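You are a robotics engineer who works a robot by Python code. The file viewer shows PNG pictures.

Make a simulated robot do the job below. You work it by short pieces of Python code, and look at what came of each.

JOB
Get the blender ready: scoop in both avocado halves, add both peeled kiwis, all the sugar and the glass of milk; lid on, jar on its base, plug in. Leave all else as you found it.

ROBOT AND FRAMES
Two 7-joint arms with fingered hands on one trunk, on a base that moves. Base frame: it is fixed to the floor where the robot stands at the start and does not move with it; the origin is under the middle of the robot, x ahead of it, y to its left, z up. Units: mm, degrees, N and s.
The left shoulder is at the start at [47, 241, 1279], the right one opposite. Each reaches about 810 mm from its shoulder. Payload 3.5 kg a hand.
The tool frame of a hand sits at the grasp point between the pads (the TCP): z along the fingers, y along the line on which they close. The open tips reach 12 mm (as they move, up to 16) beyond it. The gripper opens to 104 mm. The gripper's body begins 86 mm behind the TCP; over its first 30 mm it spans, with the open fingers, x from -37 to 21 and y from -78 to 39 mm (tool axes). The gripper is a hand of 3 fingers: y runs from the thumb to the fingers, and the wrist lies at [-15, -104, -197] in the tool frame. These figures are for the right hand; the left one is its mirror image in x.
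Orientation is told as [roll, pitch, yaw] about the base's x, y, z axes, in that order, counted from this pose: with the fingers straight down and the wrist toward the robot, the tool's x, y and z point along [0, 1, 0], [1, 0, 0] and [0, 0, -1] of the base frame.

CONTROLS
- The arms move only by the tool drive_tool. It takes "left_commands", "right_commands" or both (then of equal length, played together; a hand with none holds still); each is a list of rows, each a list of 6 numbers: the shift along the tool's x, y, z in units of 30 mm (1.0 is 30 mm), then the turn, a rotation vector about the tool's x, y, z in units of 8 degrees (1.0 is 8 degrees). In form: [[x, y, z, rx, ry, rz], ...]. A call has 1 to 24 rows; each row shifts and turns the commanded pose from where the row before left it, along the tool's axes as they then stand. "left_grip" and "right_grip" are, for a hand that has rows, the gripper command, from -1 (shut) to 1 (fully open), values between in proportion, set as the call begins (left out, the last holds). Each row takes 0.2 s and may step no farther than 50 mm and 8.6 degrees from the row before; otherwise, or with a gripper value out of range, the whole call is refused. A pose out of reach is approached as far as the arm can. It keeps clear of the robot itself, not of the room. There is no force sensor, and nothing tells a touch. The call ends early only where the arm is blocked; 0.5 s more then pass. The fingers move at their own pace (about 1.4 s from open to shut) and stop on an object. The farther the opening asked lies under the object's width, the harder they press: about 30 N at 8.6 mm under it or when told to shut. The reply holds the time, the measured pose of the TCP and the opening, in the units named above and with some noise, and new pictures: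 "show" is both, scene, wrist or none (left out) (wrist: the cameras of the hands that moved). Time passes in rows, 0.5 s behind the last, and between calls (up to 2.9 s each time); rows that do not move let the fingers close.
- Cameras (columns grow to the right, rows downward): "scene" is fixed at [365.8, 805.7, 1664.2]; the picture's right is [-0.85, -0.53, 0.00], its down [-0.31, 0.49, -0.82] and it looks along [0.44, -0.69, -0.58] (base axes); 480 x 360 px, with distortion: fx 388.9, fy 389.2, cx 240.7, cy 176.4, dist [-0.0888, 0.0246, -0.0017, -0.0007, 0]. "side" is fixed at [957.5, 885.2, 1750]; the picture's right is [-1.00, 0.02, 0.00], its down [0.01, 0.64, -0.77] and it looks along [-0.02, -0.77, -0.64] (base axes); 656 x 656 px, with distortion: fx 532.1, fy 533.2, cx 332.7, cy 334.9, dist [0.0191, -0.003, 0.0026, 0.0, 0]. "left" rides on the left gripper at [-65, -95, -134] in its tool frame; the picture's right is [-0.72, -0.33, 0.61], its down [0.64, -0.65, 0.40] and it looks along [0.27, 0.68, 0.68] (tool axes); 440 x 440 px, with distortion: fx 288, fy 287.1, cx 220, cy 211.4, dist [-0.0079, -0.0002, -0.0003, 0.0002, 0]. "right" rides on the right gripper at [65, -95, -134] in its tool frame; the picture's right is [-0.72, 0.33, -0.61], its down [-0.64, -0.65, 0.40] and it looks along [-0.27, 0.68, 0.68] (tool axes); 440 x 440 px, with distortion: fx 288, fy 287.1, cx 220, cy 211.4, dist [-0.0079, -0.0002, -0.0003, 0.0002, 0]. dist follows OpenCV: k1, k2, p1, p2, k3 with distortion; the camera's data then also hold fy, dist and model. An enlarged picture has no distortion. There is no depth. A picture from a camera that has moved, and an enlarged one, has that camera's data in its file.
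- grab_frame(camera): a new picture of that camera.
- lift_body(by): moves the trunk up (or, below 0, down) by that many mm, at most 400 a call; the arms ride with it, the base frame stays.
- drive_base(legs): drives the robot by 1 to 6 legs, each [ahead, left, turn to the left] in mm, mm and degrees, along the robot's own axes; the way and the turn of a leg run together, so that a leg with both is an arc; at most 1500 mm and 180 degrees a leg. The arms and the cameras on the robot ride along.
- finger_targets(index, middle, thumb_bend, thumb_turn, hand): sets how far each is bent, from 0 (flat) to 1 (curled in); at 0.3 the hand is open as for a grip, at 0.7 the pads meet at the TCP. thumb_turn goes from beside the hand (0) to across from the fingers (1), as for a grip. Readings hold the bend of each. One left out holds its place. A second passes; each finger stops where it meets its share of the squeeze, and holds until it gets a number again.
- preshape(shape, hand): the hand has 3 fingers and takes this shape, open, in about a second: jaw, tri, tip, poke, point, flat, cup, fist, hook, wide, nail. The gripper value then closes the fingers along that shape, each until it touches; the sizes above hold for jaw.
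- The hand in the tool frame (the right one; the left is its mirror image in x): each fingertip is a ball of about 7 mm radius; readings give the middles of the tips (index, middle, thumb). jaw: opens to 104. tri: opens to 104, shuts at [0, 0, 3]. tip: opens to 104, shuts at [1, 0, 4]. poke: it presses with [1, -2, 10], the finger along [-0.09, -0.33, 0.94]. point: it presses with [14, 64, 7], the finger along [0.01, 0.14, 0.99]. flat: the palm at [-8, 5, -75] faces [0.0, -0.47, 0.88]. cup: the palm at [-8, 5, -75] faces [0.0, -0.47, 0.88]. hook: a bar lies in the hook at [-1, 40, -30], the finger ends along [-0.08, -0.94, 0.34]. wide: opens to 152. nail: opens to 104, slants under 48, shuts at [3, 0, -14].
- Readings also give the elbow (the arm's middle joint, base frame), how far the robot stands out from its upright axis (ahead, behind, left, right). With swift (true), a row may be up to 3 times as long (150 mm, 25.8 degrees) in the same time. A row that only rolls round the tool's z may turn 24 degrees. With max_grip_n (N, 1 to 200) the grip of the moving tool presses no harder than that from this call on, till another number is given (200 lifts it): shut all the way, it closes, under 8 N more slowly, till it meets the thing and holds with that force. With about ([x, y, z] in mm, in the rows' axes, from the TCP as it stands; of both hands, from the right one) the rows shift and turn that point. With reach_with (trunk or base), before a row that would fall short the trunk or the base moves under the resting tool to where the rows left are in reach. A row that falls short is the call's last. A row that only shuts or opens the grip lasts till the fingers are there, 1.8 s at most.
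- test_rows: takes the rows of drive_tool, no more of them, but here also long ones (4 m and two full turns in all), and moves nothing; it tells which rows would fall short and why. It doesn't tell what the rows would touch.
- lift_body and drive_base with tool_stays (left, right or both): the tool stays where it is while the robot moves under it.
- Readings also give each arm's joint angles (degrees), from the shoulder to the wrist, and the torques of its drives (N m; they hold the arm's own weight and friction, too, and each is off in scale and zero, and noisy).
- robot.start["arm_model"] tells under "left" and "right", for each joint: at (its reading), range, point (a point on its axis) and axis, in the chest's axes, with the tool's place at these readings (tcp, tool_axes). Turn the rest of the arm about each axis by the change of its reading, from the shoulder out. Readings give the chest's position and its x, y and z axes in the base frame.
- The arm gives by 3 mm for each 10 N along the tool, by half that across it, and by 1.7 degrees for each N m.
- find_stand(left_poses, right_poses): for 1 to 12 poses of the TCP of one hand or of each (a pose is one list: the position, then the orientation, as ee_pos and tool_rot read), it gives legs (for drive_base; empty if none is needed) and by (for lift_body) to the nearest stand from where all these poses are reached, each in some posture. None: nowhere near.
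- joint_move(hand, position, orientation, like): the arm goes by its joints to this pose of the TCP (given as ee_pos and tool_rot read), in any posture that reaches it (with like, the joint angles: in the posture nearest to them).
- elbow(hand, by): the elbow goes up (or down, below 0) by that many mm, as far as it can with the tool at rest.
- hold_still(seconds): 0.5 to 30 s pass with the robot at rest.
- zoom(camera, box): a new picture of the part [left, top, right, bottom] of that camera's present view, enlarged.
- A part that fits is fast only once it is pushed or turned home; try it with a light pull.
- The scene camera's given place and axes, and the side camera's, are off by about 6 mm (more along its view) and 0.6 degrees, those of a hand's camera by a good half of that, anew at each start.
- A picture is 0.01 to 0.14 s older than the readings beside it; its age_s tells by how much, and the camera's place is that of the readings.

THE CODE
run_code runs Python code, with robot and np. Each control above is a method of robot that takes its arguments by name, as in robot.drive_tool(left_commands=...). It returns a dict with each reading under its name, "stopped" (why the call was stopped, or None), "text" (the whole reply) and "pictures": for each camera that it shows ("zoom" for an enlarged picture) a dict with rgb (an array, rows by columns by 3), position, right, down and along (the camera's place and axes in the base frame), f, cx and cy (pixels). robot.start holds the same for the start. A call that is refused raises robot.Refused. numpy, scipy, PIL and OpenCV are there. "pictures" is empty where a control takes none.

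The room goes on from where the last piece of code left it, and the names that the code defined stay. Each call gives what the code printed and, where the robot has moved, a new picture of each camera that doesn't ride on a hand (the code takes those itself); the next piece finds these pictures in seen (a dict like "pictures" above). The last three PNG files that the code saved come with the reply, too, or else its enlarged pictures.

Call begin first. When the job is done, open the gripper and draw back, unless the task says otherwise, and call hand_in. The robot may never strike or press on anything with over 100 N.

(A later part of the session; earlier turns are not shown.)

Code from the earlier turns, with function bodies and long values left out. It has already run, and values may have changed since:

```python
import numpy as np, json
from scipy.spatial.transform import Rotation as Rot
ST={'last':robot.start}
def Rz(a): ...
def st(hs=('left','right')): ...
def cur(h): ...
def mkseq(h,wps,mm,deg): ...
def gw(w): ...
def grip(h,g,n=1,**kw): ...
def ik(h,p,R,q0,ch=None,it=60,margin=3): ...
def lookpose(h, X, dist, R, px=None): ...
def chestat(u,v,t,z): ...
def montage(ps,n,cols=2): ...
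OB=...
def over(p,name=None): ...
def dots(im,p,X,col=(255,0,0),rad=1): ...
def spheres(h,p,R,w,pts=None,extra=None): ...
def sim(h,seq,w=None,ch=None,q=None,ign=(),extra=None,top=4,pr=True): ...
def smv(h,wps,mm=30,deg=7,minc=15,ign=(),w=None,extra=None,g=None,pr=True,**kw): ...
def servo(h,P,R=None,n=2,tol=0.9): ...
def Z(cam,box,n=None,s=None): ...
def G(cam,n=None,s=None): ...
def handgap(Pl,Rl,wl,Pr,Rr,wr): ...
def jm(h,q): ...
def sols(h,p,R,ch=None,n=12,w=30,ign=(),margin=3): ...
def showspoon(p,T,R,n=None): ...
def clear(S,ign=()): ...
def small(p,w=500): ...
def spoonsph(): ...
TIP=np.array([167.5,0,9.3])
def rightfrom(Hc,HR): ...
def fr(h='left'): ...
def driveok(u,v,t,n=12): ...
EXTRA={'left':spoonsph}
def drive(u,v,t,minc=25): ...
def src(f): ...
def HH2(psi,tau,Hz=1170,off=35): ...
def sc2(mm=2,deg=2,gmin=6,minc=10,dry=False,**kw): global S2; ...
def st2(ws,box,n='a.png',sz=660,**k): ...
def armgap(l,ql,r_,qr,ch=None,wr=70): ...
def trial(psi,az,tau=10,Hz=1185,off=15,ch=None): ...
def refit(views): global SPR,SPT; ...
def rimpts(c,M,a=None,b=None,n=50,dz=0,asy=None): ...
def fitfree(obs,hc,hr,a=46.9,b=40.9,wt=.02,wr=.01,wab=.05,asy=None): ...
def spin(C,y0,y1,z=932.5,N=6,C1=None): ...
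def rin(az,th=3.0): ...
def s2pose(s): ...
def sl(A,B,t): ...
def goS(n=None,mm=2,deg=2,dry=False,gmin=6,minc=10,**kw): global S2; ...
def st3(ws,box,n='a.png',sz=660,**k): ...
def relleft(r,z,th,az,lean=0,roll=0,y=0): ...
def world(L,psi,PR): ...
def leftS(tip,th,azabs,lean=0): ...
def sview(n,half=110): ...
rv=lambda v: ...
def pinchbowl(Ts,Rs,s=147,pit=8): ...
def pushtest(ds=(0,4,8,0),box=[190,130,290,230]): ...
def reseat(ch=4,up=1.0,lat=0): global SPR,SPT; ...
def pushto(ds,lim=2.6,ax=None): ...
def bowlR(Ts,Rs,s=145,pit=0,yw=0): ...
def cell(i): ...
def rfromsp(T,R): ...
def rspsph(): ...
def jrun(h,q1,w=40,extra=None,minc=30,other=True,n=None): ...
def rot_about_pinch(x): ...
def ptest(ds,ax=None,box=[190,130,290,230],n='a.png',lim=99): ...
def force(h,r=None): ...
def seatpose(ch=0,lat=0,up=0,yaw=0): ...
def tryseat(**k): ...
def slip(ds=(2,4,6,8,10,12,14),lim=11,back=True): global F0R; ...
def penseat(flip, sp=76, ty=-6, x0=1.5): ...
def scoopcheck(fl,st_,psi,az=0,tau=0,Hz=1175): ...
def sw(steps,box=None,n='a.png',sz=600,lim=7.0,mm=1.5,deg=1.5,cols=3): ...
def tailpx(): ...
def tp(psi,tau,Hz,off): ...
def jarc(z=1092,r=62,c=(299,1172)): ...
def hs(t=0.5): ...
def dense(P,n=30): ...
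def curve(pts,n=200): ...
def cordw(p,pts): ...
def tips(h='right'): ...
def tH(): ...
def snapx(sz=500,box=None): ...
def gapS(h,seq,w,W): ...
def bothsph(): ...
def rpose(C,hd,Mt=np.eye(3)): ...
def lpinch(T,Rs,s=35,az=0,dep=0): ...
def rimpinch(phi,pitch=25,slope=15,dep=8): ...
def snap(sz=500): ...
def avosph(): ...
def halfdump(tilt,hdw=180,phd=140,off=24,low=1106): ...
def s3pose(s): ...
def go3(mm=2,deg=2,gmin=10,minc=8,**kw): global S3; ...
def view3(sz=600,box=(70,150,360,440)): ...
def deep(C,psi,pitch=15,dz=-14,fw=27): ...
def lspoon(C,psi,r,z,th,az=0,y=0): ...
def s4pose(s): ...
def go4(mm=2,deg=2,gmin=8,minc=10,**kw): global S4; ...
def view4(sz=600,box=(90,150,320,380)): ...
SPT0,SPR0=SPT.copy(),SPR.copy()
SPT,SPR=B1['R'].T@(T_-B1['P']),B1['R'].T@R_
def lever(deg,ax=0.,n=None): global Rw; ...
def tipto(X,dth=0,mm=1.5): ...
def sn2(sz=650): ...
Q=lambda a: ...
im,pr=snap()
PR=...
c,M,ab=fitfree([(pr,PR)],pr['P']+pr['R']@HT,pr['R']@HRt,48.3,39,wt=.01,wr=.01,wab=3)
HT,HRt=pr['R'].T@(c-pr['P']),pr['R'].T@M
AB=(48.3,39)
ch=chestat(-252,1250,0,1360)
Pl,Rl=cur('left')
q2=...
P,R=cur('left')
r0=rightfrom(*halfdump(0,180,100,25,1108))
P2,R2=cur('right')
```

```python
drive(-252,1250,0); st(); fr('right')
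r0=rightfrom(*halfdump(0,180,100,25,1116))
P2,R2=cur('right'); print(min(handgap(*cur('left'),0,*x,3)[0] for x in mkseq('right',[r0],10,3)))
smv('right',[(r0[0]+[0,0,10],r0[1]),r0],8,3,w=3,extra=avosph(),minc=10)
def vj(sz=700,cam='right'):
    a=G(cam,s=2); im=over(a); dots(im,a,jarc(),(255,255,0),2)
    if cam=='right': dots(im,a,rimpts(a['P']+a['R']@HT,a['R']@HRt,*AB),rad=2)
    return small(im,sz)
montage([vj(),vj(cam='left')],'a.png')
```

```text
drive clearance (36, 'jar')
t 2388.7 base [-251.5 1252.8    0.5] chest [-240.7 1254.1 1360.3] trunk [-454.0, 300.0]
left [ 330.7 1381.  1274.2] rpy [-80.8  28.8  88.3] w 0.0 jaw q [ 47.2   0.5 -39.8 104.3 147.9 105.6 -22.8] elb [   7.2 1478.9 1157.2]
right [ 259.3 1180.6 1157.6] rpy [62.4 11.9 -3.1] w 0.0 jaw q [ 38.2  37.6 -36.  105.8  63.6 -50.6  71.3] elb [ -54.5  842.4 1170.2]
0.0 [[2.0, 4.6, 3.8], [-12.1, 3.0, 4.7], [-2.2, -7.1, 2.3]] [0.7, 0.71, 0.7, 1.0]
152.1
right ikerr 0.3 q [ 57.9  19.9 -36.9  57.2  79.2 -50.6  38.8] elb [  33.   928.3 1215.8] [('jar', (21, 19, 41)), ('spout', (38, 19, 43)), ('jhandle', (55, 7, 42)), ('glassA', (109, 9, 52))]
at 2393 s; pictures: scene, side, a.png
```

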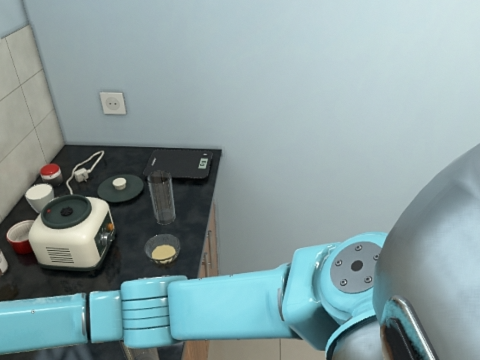

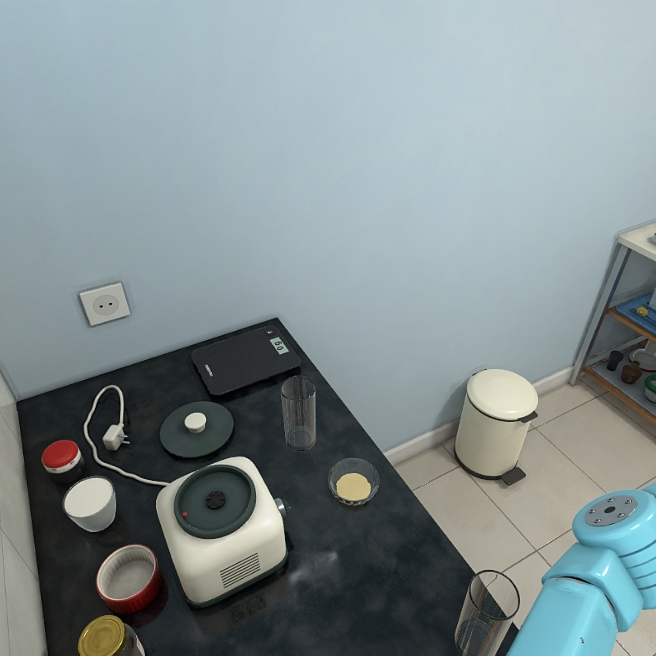

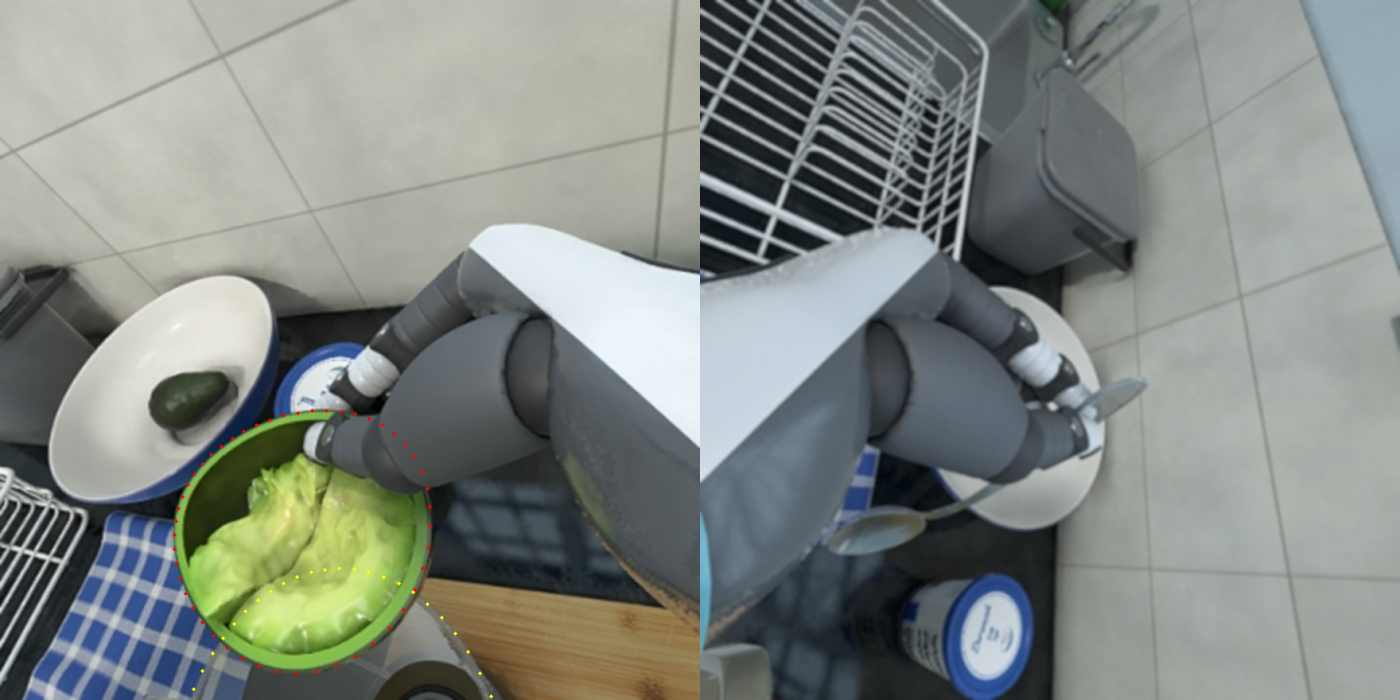

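```python
P,R=cur('left')
for a in (-40,-60):
    sq=mkseq('left',[(P+[0,-30,20],Rz(a)@R)],15,4); sim('left',sq,w=0,extra=spoonsph()); print(handgap(*sq[-1],0,*cur('right'),3))
smv('left',[(P+[0,-30,20],Rz(-55)@R)],15,4,w=0,extra=spoonsph())
def dump(t0,t1,off=25,low=1108,step=3,phd=100):
    seq=[rightfrom(*halfdump(t,180,phd,off,low)) for t in np.arange(t0,t1+.1,step)]
    smv('right',seq,5,3.2,w=3,extra=avosph(),minc=6)
dump(3,45); montage([vj(),vj(cam='left')],'a.png'); fr('right')
```

```text
left ikerr 36.5 q [ 34.2 -20.  -10.  115.9 161.   83.6 -75.7] elb [ -46.3 1386.4 1135.7] [('jhandle', (86, 0, 49)), ('rack0', (115, 3, 58)), ('jar', (119, 0, 49)), ('rack1', (142, 3, 58))]
(217.0, (np.int64(19), np.int64(32)))
left ikerr 118.0 q [ 33.  -20.  -14.4 117.4 161.   85.7 -80.6] elb [ -51.6 1384.4 1132.6] [('jhandle', (87, 0, 49)), ('rack0', (113, 3, 58)), ('jar', (120, 0, 49)), ('rack1', (141, 3, 58))]
(216.5, (np.int64(19), np.int64(32)))
left ikerr 97.6 q [ 33.4 -20.  -13.3 116.9 161.   85.1 -79.3] elb [ -49.8 1384.9 1133.7] [('jhandle', (87, 0, 49)), ('rack0', (114, 3, 58)), ('jar', (120, 0, 49)), ('rack1', (141, 3, 58))]
left hand would fall short: row 9, 10, 11, 12, 13, 14 (row 9: the arm would meet the robot's body; short by 3.0 mm and 4.0 degrees; another posture of the arm reaches the last pose; with reach_with the robot looks for a place from which the rows are in reach)
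left fingertips at the last pose, as now bent (base frame): [[674.0, 1112.0, 1297.0], [667.0, 1106.0, 1283.0], [667.0, 1102.0, 1298.0]]
Traceback (most recent call last):
  File "code536", line 4, in <module>
    smv('left',[(P+[0,-30,20],Rz(-55)@R)],15,4,w=0,extra=spoonsph())
    ~~~^^^^^^^^^^^^^^^^^^^^^^^^^^^^^^^^^^^^^^^^^^^^^^^^^^^^^^^^^^^^^
  File "code28", line 8, in smv
    return run({h:seq},{h:g},**kw)
  File "code22", line 11, in run
    if 'would fall short' in t: print(t); raise RuntimeError('would fall short')
                                          ^^^^^^^^^^^^^^^^^^^^^^^^^^^^^^^^^^^^^^
RuntimeError: would fall short
at 2393 s; pictures: scene, side
```

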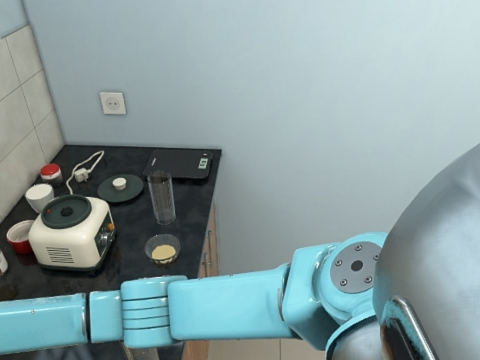

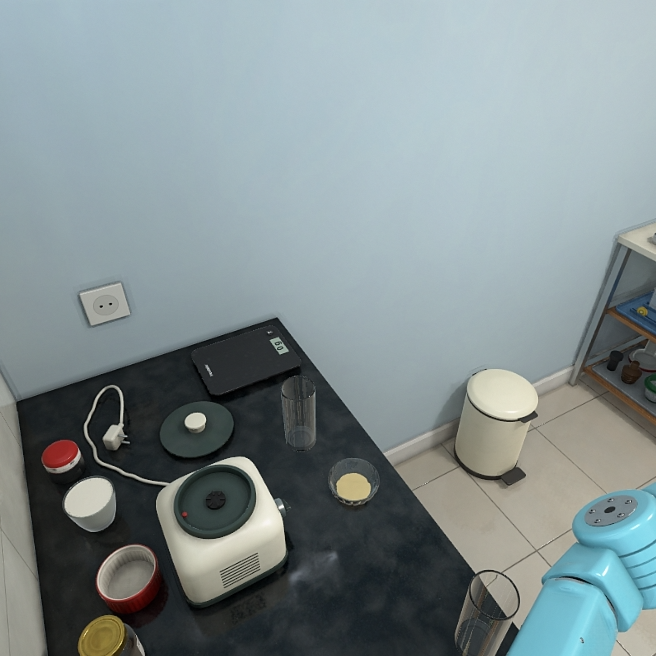

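```python
def dump(t0,t1,off=25,low=1108,step=3,phd=100):
    seq=[rightfrom(*halfdump(t,180,phd,off,low)) for t in np.arange(t0,t1+.1,step)]
    smv('right',seq,5,3.2,w=3,extra=avosph(),minc=6)
dump(3,30); i0=vj(); dump(33,51); hs(.5); montage([i0,vj()],'a.png'); fr('right')
```

```text
right ikerr 0.3 q [ 43.9  20.6 -28.7  70.8  85.1 -31.3   9.5] elb [  -7.6  920.  1162. ] [('jar', (13, 1, 41)), ('spout', (32, 2, 43)), ('jhandle', (71, 1, 42)), ('glassA', (87, 10, 49))]
right ikerr 0.0 q [ 34.9  13.4 -15.3  73.4 102.7 -31.7 -31.8] elb [ -34.9  950.6 1126.2] [('jar', (18, 0, 41)), ('spout', (33, 6, 43)), ('jhandle', (71, 6, 42)), ('glassA', (77, 6, 48))]
0.0 [[2.0, 4.6, 3.8], [-12.1, 3.0, 4.7], [-1.4, -7.3, 3.5]] [0.7, 0.71, 0.7, 1.0]
at 2398 s; pictures: scene, side, a.png
```

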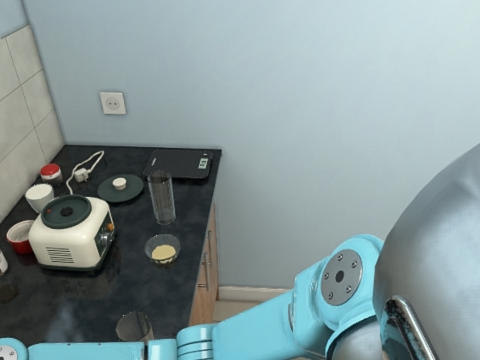

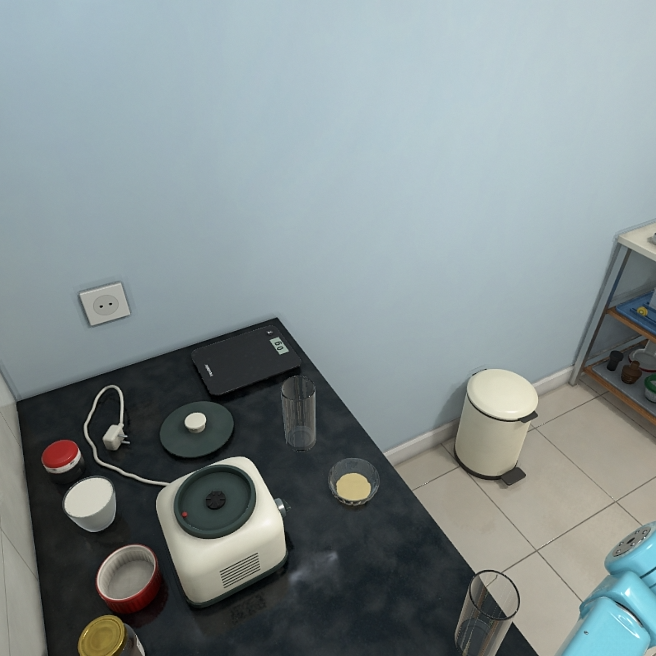

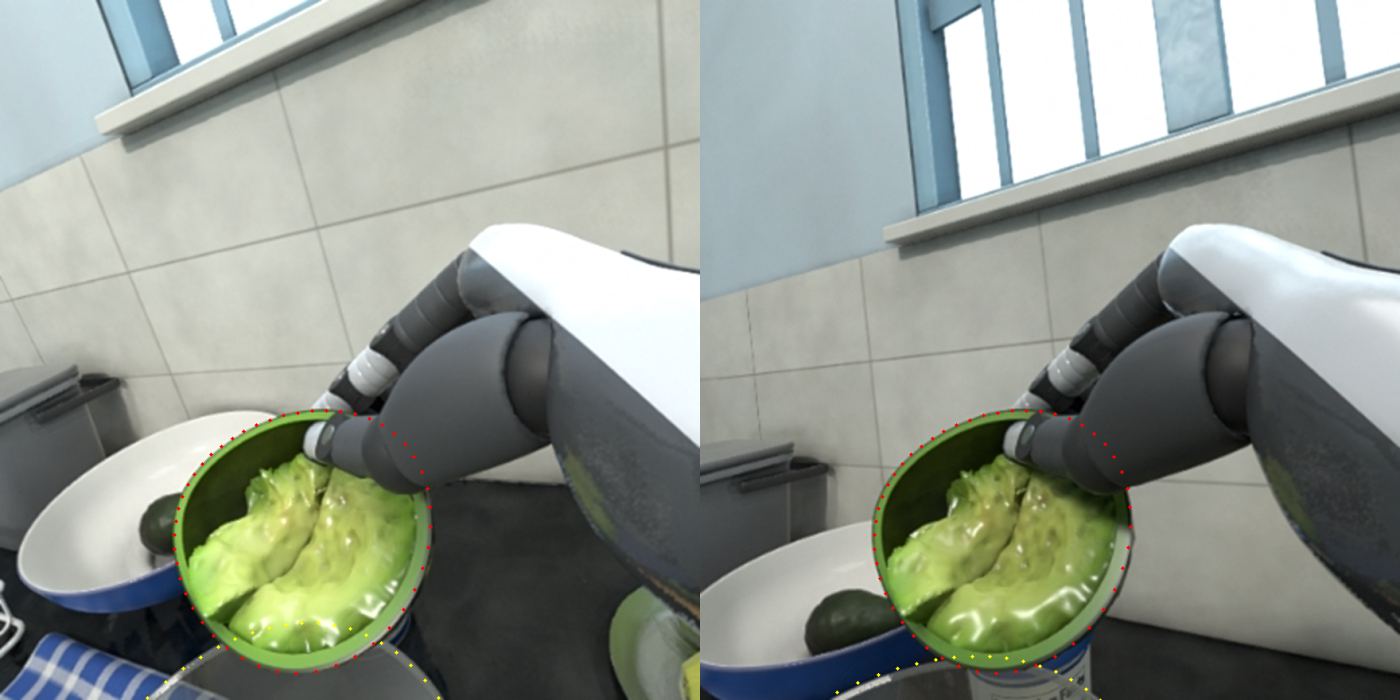

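```python
ims=[]
for a,b in ((54,63),(66,75),(78,87)):
    dump(a,b,off=24,low=1106); hs(.7); ims.append(vj(600))
montage(ims,'a.png',3); fr('right')
```

```text
right ikerr 0.0 q [ 31.4   7.1  -6.   72.5 110.7 -39.4 -54.5] elb [ -46.8  979.  1111.8] [('jar', (21, 0, 41)), ('spout', (31, 1, 43)), ('jhandle', (68, 3, 42)), ('glassA', (77, 0, 48))]
right ikerr 0.0 q [ 30.2   2.3   0.8  69.7 117.  -49.2 -72.9] elb [ -51.1 1000.5 1106.9] [('jar', (24, 0, 41)), ('spout', (31, 0, 43)), ('jhandle', (66, 3, 42)), ('glassA', (78, 0, 47))]
right ikerr 0.0 q [ 30.6  -0.7   5.6  65.1 121.9 -60.3 -88.3] elb [ -49.3 1013.8 1107.9] [('jar', (26, 0, 43)), ('spout', (31, 0, 43)), ('jhandle', (64, 3, 42)), ('kbowl', (77, 3, 38))]
0.0 [[2.0, 4.6, 3.8], [-12.7, 1.3, 3.6], [-1.4, -7.3, 3.5]] [0.7, 0.71, 0.7, 1.0]
at 2404 s; pictures: scene, side, a.png
```

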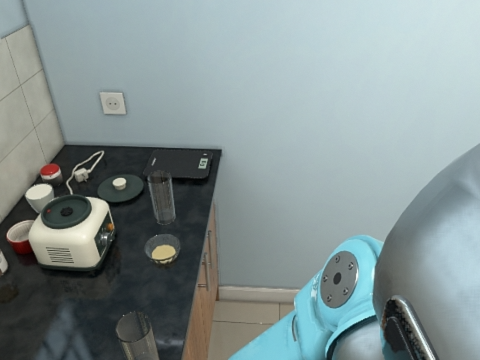

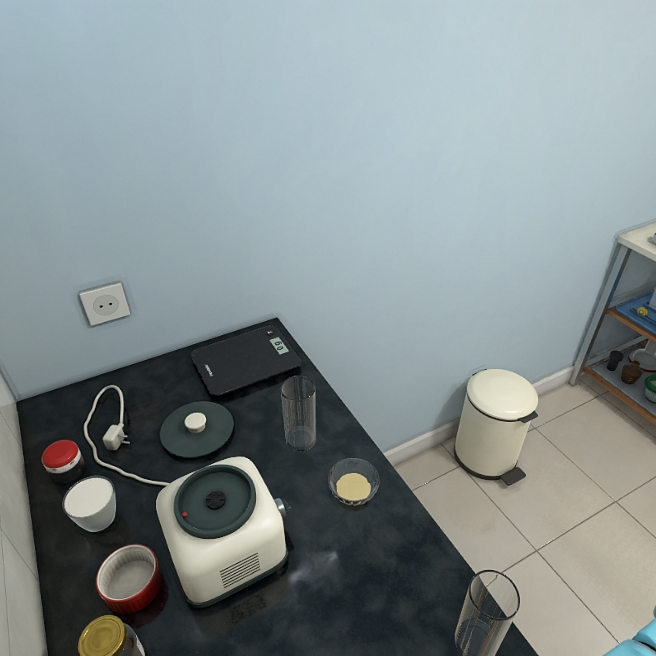

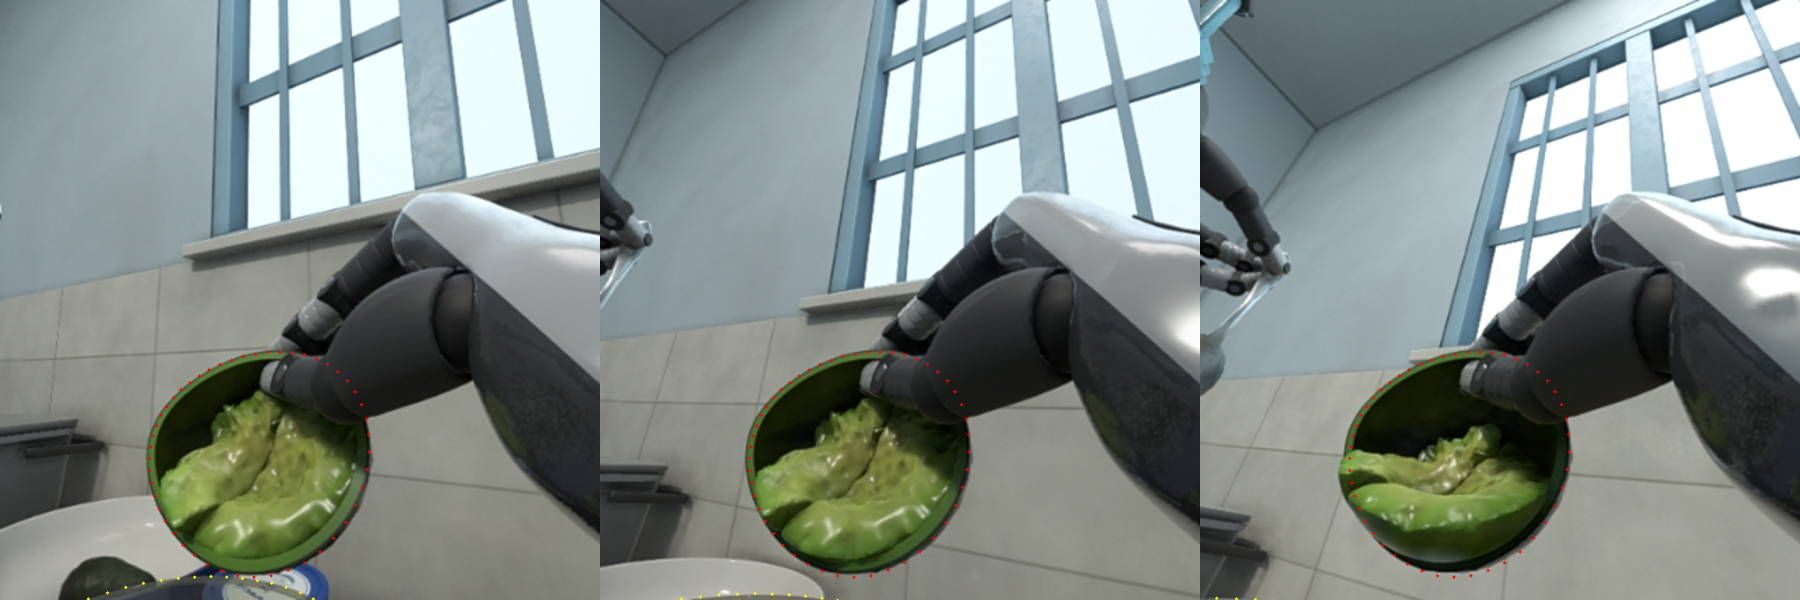

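```python
ims=[]
for a,b in ((90,96),(99,105)):
    dump(a,b,off=23,low=1104); hs(1); ims.append(vj(600))
montage(ims,'a.png',2); fr('right')
```

```text
right ikerr 0.2 q [ 31.7  -1.9   8.2  60.3 124.8 -69.3 -98.7] elb [ -44.8 1019.1 1111.1] [('jar', (26, 1, 43)), ('spout', (30, 3, 43)), ('kbowl', (61, 3, 38)), ('jhandle', (61, 3, 42))]
right ikerr 0.0 q [  33.8   -2.3    9.9   54.3  126.9  -78.5 -108.3] elb [ -36.  1020.6 1117.5] [('jar', (27, 2, 43)), ('spout', (30, 2, 43)), ('kbowl', (48, 2, 38)), ('jhandle', (59, 2, 42))]
0.0 [[2.0, 4.6, 3.8], [-12.7, 1.3, 3.6], [-1.4, -7.3, 3.5]] [0.7, 0.71, 0.7, 1.0]
at 2408 s; pictures: scene, side, a.png
```

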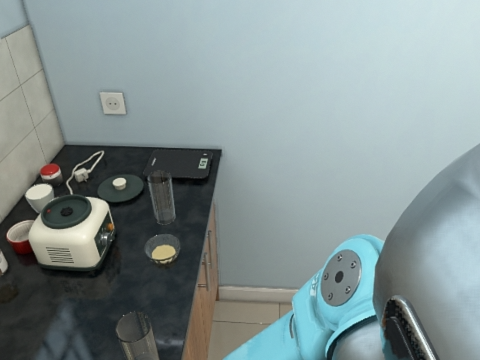

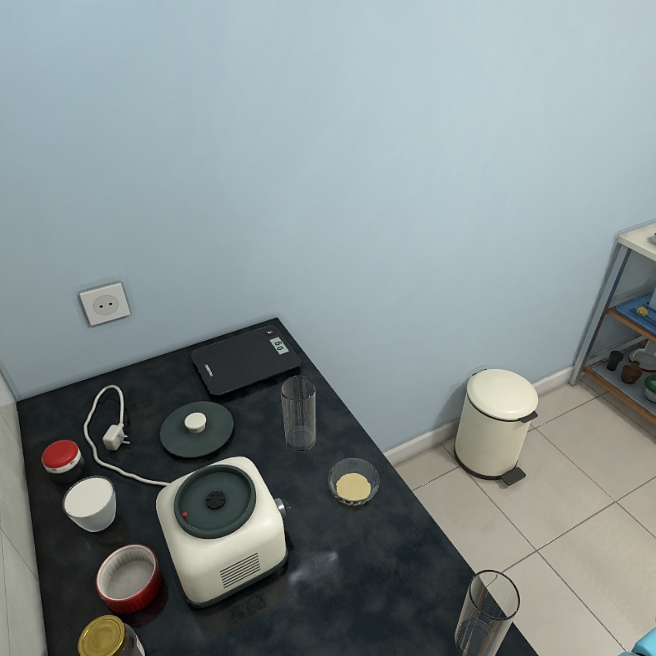

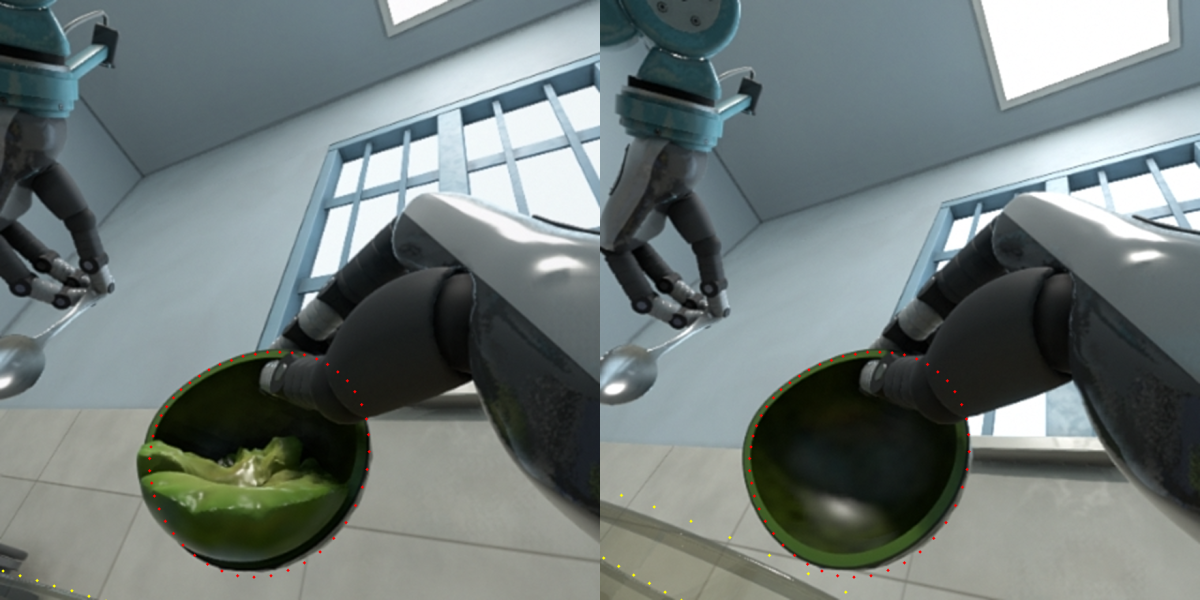

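```python
seq=[rightfrom(*halfdump(t,180,100,24,1108+(105-t)*.2)) for t in np.arange(100,-1,-5)]
smv('right',seq,12,5.2,w=3,extra=avosph(),minc=6)
P,R=cur('right'); Rl=Rot.from_rotvec([0,np.radians(15),0]).as_matrix()@R
smv('right',[(P+[-110,40,40],R)],15,4,w=3,extra=avosph(),minc=15); 
a=G('right','a.png',s=2); print(a['position'],a['along'])
```

```text
right ikerr 0.0 q [ 57.2  19.2 -33.3  59.7  75.1 -53.5  41.1] elb [  33.7  929.3 1213.1] [('jar', (32, 16, 41)), ('spout', (35, 0, 43)), ('kbowl', (60, 0, 38)), ('jhandle', (64, 0, 42))]
right ikerr 0.3 q [ 49.3  32.6 -41.  100.2  62.2 -53.8  76.4] elb [  -9.1  866.8 1195.9] [('jar', (38, 0, 41)), ('spout', (49, 0, 43)), ('jhandle', (70, 3, 42)), ('glassA', (113, 4, 52))]
[ 214.1 1122.9 1331.2] [ 0.6  0.4 -0.7]
at 2415 s; pictures: scene, side, a.png
```

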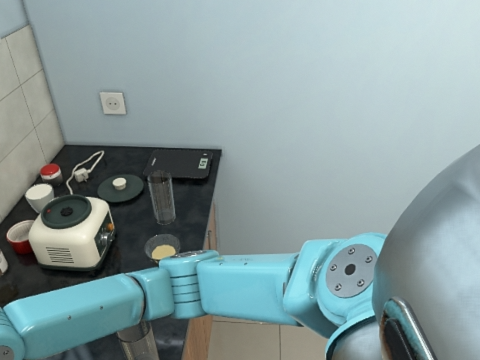

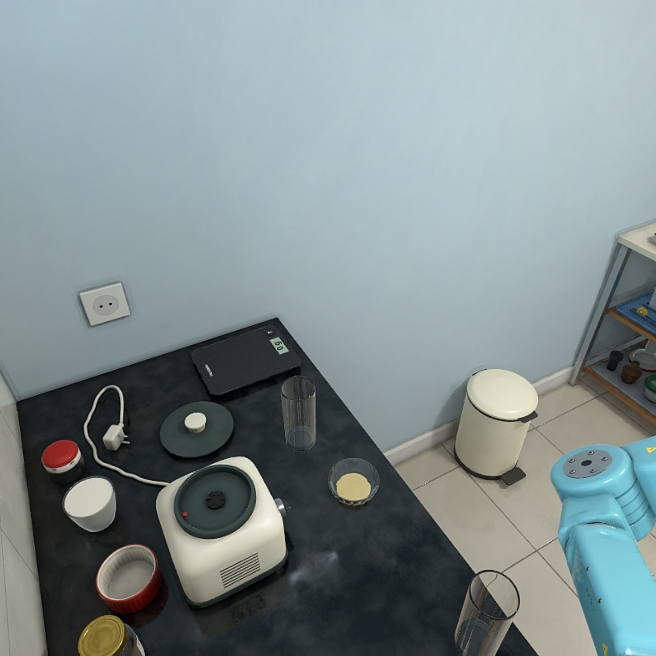

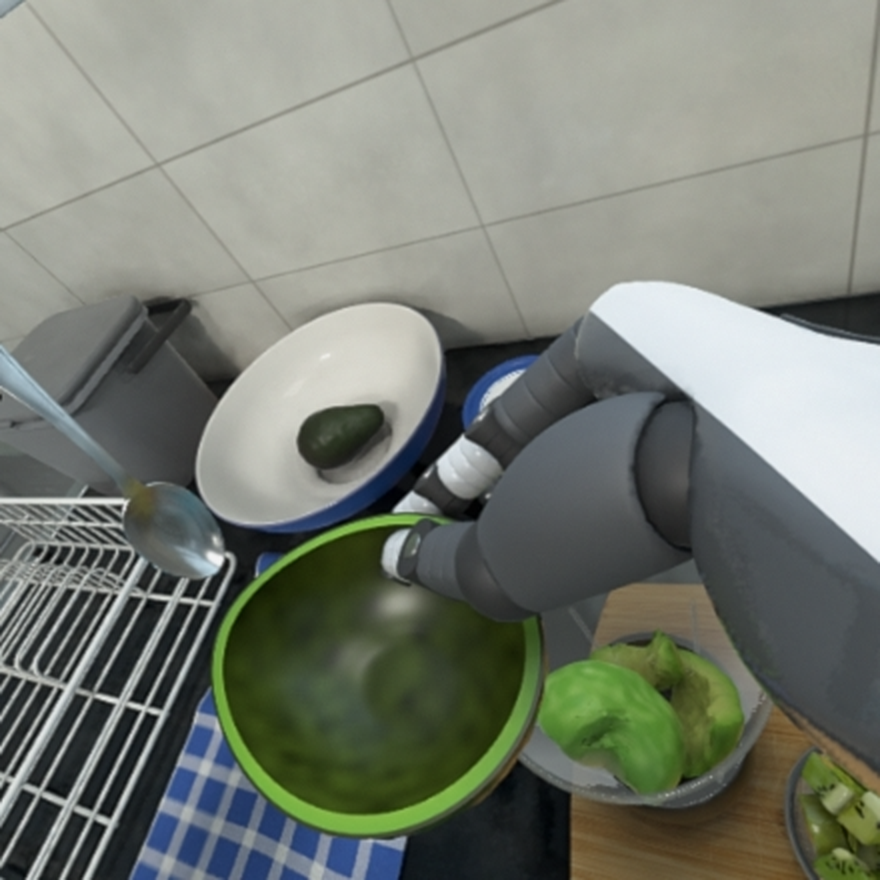

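```python
Z('right',[250,290,400,440],'a.png')
print('SPR',SPR.round(2),SPT)
for b in ((-252,1250,0),(-280,1424,0),(-280,1550,0)):
  ch=chestat(*b,1360)
  for h in (10,-10,-25):
    r=rightfrom(np.array([260,1425,941.]),Rz(h)); s=sols('right',*r,ch,n=4,w=3); print(b,h,[(x[0],x[1],x[2].round().astype(int).tolist()) for x in s[:2]])
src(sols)
```

```text
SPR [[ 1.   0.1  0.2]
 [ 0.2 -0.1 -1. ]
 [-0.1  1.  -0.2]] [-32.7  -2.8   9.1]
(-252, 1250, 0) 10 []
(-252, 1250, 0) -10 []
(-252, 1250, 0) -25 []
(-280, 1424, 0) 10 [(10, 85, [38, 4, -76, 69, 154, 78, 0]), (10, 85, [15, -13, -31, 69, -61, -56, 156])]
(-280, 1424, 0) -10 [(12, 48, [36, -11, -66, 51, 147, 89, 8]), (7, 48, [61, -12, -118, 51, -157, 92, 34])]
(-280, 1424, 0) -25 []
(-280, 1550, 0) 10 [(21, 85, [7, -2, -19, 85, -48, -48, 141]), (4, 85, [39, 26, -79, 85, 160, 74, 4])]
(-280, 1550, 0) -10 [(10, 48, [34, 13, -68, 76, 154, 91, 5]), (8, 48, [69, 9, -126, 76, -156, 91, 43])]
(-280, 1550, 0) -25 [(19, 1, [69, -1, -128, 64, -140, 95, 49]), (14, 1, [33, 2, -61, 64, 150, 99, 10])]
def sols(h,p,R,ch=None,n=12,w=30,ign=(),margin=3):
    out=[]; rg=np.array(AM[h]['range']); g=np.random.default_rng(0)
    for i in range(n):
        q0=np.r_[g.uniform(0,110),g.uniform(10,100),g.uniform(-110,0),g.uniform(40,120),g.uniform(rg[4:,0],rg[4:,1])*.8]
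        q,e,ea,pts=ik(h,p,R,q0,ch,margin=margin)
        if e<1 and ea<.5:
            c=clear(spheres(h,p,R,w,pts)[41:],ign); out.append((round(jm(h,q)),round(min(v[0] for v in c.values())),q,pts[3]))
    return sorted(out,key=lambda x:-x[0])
at 2415 s; pictures: a.png
```

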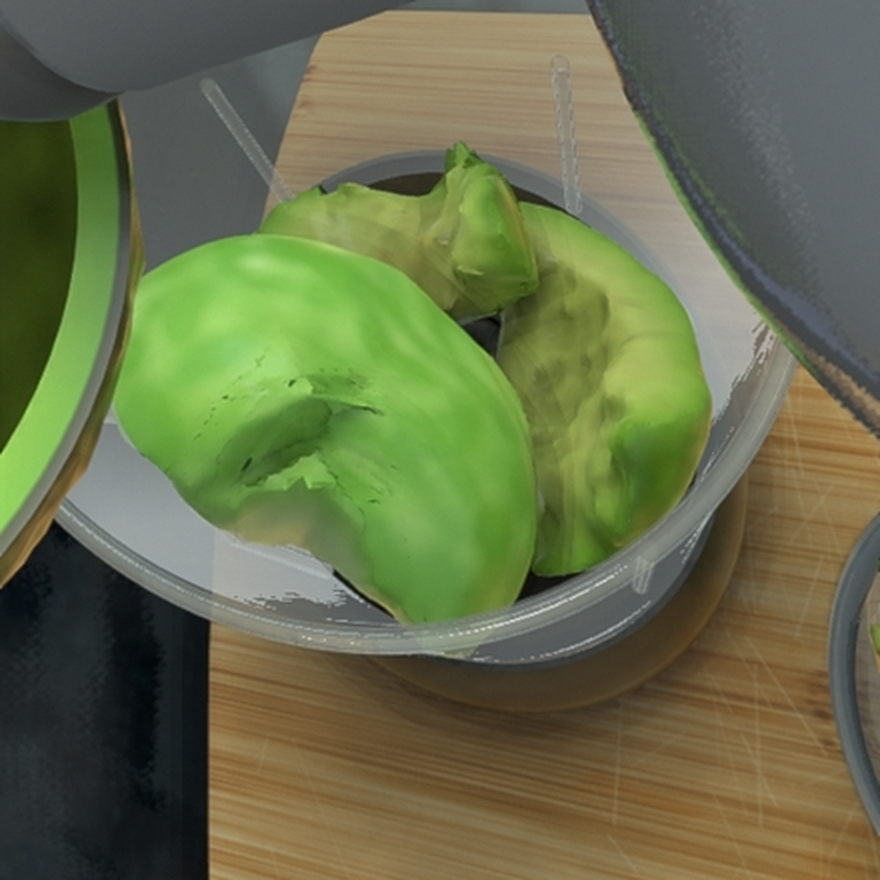

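```python
Wd=G('right')
drive(-278,850,0); st()
HS2=np.array([280,745,936.]); r=rightfrom(HS2,Rz(55)); P,R=cur('right')
sq=mkseq('right',[(r[0]+[0,0,200],r[1]),(r[0]+[0,0,20],r[1])],20,5); sim('right',sq,w=3,extra=avosph()); print(min(handgap(*cur('left'),0,*x,3)[0] for x in sq))
print({k:v for k,v in OB.items()})
```

```text
drive clearance (55, 'jar')
t 2417.9 base [-282.5  850.7   -0.4] chest [-269.2  853.8 1359.6] trunk [-454.0, 300.0]
left [ 303.8  973.3 1275.4] rpy [-80.7  28.8  87.8] w 0.0 jaw q [ 47.3   0.5 -39.8 104.4 147.9 105.6 -22.9] elb [ -20.  1075.2 1161.4]
right [ 259.8  803.1 1196.1] rpy [62.2 11.9 -4.4] w 0.0 jaw q [ 49.4  33.  -41.3 100.4  62.4 -53.4  76.7] elb [ -43.   462.  1197.2]
right ikerr 0.0 q [ 31.   25.6 -44.5  70.6  33.5 -18.7  88.1] elb [ -98.1  500.1 1122.9] [('counter', (19, 14, 41)), ('base', (20, 14, 10)), ('sugar', (54, 14, 38)), ('seat', (67, 14, 10))]
132.3
{'glassA': [118, 849, 34, 1056], 'glassB': [150, 398, 34, 1063], 'sugar': [130, 549, 46, 945], 'lid': [310, 250, 73, 914], 'knob': [310, 250, 21, 937], 'base': [362, 505, 112, 1010], 'seat': [365, 505, 66, 1040], 'milk': [530, 344, 43, 975], 'timer': [552, 209, 30, 955], 'ramekin': [514, 492, 48, 942], 'honey': [563, 597, 36, 992], 'plate': [497, 1013, 62, 915], 'kiwis': [495, 1012, 50, 952], 'kbowl': [257, 1074, 48, 975], 'jar': [299, 1172, 63, 1093], 'spout': [315, 1120, 18, 1093], 'jhandle': [285, 1262, 25, 1085], 'yog': [497, 1259, 48, 1015], 'bigbowl': [510, 1470, 125, 990], 'rack0': [110, np.float64(1627.9200501672858), 50, np.float64(1025.8085894789579)], 'rackb0': [110, np.float64(1712.9200501672858), 50, np.float64(1025.8085894789579)], 'rack1': [160, np.float64(1627.9200501672858), 50, np.float64(1025.8085894789579)], 'rackb1': [160, np.float64(1712.9200501672858), 50,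 np.float64(1025.8085894789579)], 'rack2': [210, np.float64(1627.9200501672858), 50, np.float64(1025.8085894789579)], 'rackb2': [210, np.float64(1712.9200501672858), 50, np.float64(1025.8085894789579)], 'rack3': [260, np.float64(1627.9200501672858), 50, np.float64(1025.8085894789579)], 'rackb3': [260, np.float64(1712.9200501672858), 50, np.float64(1025.8085894789579)], 'rack4': [310, np.float64(1627.9200501672858), 50, np.float64(1025.8085894789579)], 'rackb4': [310, np.float64(1712.9200501672858), 50, np.float64(1025.8085894789579)], 'rack5': [360, np.float64(1627.9200501672858), 50, np.float64(1025.8085894789579)], 'rackb5': [360, np.float64(1712.9200501672858), 50, np.float64(1025.8085894789579)], 'rack6': [410, np.float64(1627.9200501672858), 50, np.float64(1025.8085894789579)], 'rackb6': [410, np.float64(1712.9200501672858), 50, np.float64(1025.8085894789579)], 'board0': [200, 960, 40, 918], 'board1': [200, 1030, 40, 918], 'board2': [200, 1100, 40, 918], 'board3': [200, 1170, 40, 918], 'board4': [200, 1200, 40, 918], 'board5': [265, 960, 40, 918], 'board6': [265, 1030, 40, 918], 'board7': [265, 1100, 40, 918], 'board8': [265, 1170, 40, 918], 'board9': [265, 1200, 40, 918], 'board10': [330, 960, 40, 918], 'board11': [330, 1030, 40, 918], 'board12': [330, 1100, 40, 918], 'board13': [330, 1170, 40, 918], 'board14': [330, 1200, 40, 918], 'board15': [370, 960, 40, 918], 'board16': [370, 1030, 40, 918], 'board17': [370, 1100, 40, 918], 'board18': [370, 1170, 40, 918], 'board19': [370, 1200, 40, 918], 'shell1': [305.5, 958.8, 48, 953], 'socket': [382, -10, 45, 1140]}
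at 2418 s; pictures: scene, side
```

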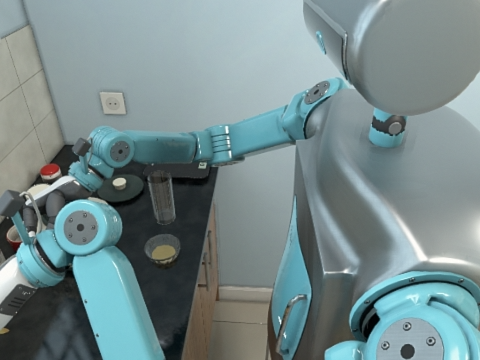

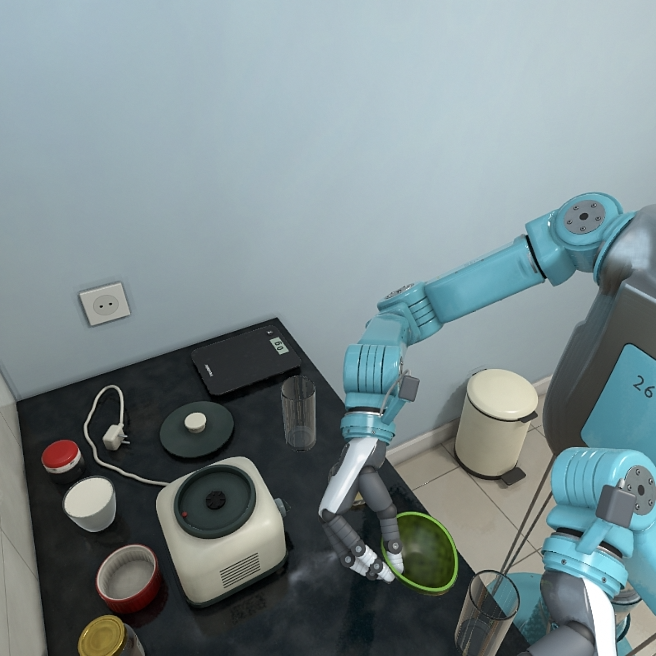

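```python
HS2=np.array([277,775,935.5]); r=rightfrom(HS2,Rz(52))
smv('right',[(r[0]+[0,0,200],r[1]),(r[0]+[0,0,20],r[1])],20,5,w=3,extra=avosph()); servo('right',r[0]+[0,0,20],n=1)
P,R=cur('right'); smv('right',[(P+[0,0,-12],R),(P+[0,0,-20],R)],3,3,w=3,minc=2); i0=snap(600)[0]
grip('right',gw(18),4); EXTRA.pop('right',None); i1=snap(600)[0]
P,R=cur('right'); smv('right',[(P+[0,0,30],R),(P+[0,0,70],R)],8,3,w=18,minc=2); A1=Z('right',[140,180,400,440],'b.png'); montage([i0,i1],'a.png')
```

```text
right ikerr 0.0 q [ 28.2  20.8 -41.9  73.2  16.1 -22.8 101.4] elb [-105.2  522.9 1109. ] [('counter', (18, 14, 41)), ('base', (49, 12, 10)), ('sugar', (64, 14, 38)), ('shell1', (96, 14, 42))]
at [307.9 754.3 947.3] err [ 0.3  0.8 -1.4]
right ikerr 0.1 q [ 28.3  18.4 -41.9  67.7  15.8 -19.  100. ] elb [-104.1  532.8 1105.9] [('counter', (8, 6, 19)), ('sugar', (47, 6, 38)), ('base', (51, 0, 10)), ('seat', (98, 0, 10))]
right ikerr 0.2 q [ 28.8  22.8 -39.7  83.4  17.3 -32.4 101.5] elb [-104.6  510.  1113.8] [('counter', (14, 0, 19)), ('base', (51, 0, 10)), ('sugar', (54, 0, 38)), ('seat', (98, 0, 10))]
at 2428 s; pictures: scene, side, b.png, a.png
```

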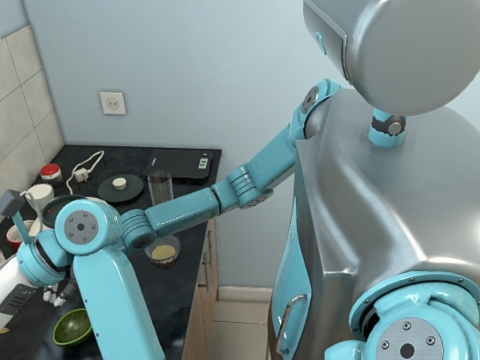

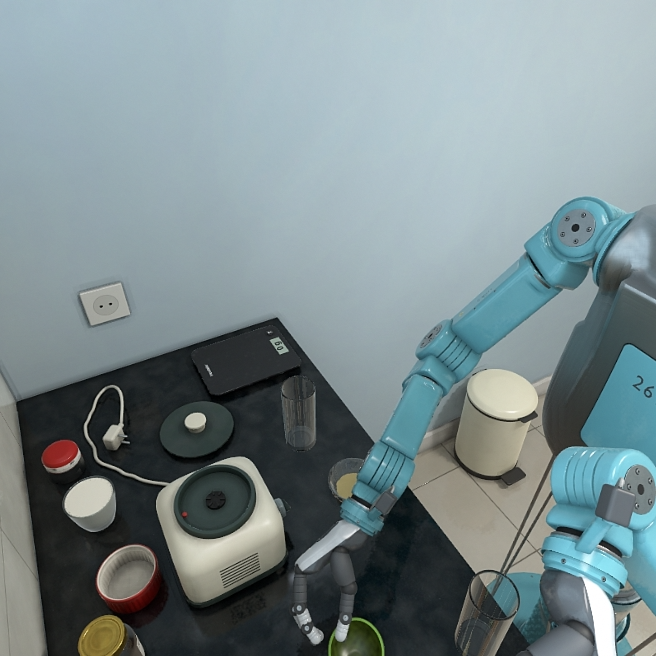

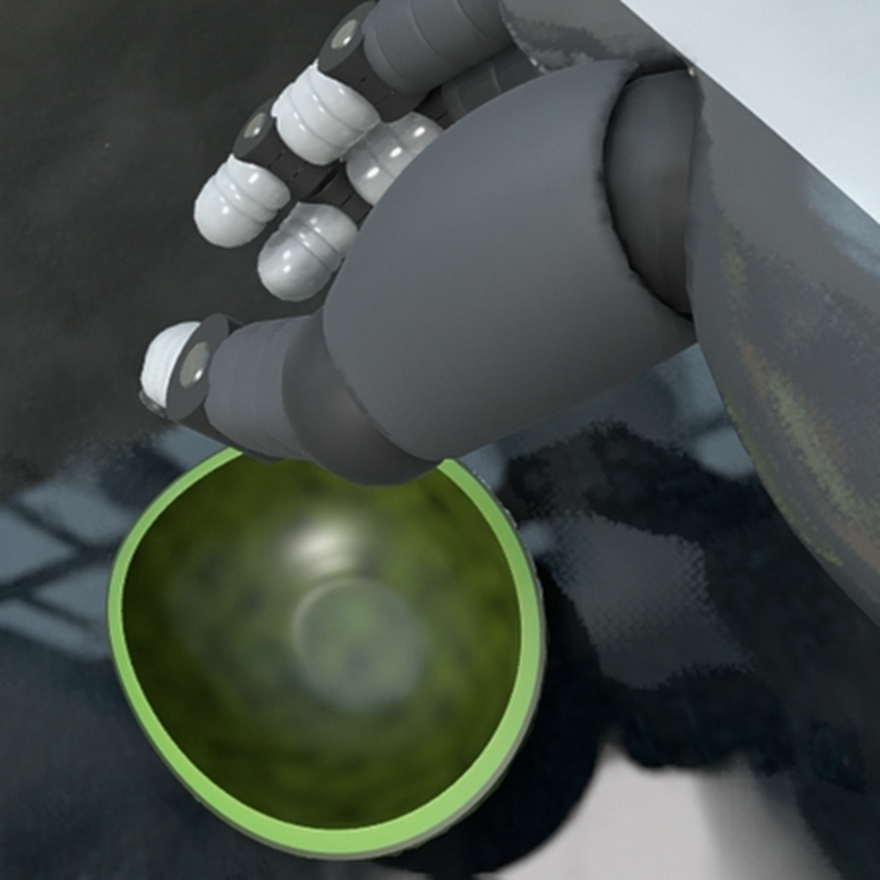

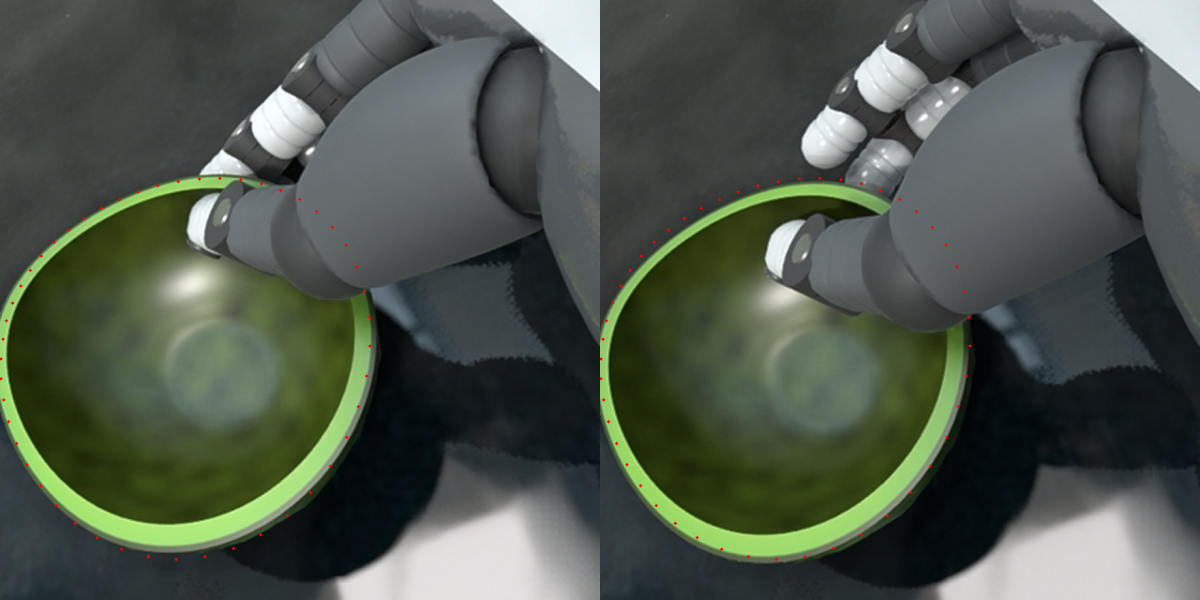

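```python
P3=np.array([(228,448),(170,482),(125,535),(106,600),(118,675),(155,750),(205,810),(270,848),(345,859),(420,843),(480,803),(525,735),(545,655),(540,580),(510,510),(460,462)],float)
HS2,MS2,_=fitfree([(A1,P3)],np.array([277,775,934.5]),Rz(50),48.3,39,wt=np.array([.01,.01,1]),wr=np.array([1,1,.01]),wab=3)
OB['shell2']=[HS2[0],HS2[1],48,936]
P,R=cur('right'); smv('right',[(P+[-60,-40,170],R)],25,5,w=18)
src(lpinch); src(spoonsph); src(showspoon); print(TIP, SPT0,SPR0.round(2))
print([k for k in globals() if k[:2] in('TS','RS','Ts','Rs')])
```

```text
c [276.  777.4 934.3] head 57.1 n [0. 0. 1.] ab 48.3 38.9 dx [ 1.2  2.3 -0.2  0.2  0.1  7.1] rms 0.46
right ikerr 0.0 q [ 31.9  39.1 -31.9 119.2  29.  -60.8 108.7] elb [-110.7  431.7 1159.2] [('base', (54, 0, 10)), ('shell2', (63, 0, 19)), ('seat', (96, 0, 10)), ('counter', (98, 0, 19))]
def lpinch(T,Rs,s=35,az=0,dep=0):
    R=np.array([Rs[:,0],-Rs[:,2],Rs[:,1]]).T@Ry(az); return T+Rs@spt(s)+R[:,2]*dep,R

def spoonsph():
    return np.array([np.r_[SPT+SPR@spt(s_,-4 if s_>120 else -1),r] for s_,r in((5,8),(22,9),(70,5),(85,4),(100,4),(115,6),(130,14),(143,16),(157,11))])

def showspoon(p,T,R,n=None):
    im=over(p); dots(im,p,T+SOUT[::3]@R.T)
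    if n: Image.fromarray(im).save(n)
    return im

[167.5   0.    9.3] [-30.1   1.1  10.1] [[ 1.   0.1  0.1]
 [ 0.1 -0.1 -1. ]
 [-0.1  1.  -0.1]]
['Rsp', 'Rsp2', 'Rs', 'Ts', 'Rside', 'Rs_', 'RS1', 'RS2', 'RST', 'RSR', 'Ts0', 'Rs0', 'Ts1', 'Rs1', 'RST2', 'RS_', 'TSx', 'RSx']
at 2430 s; pictures: scene, side
```

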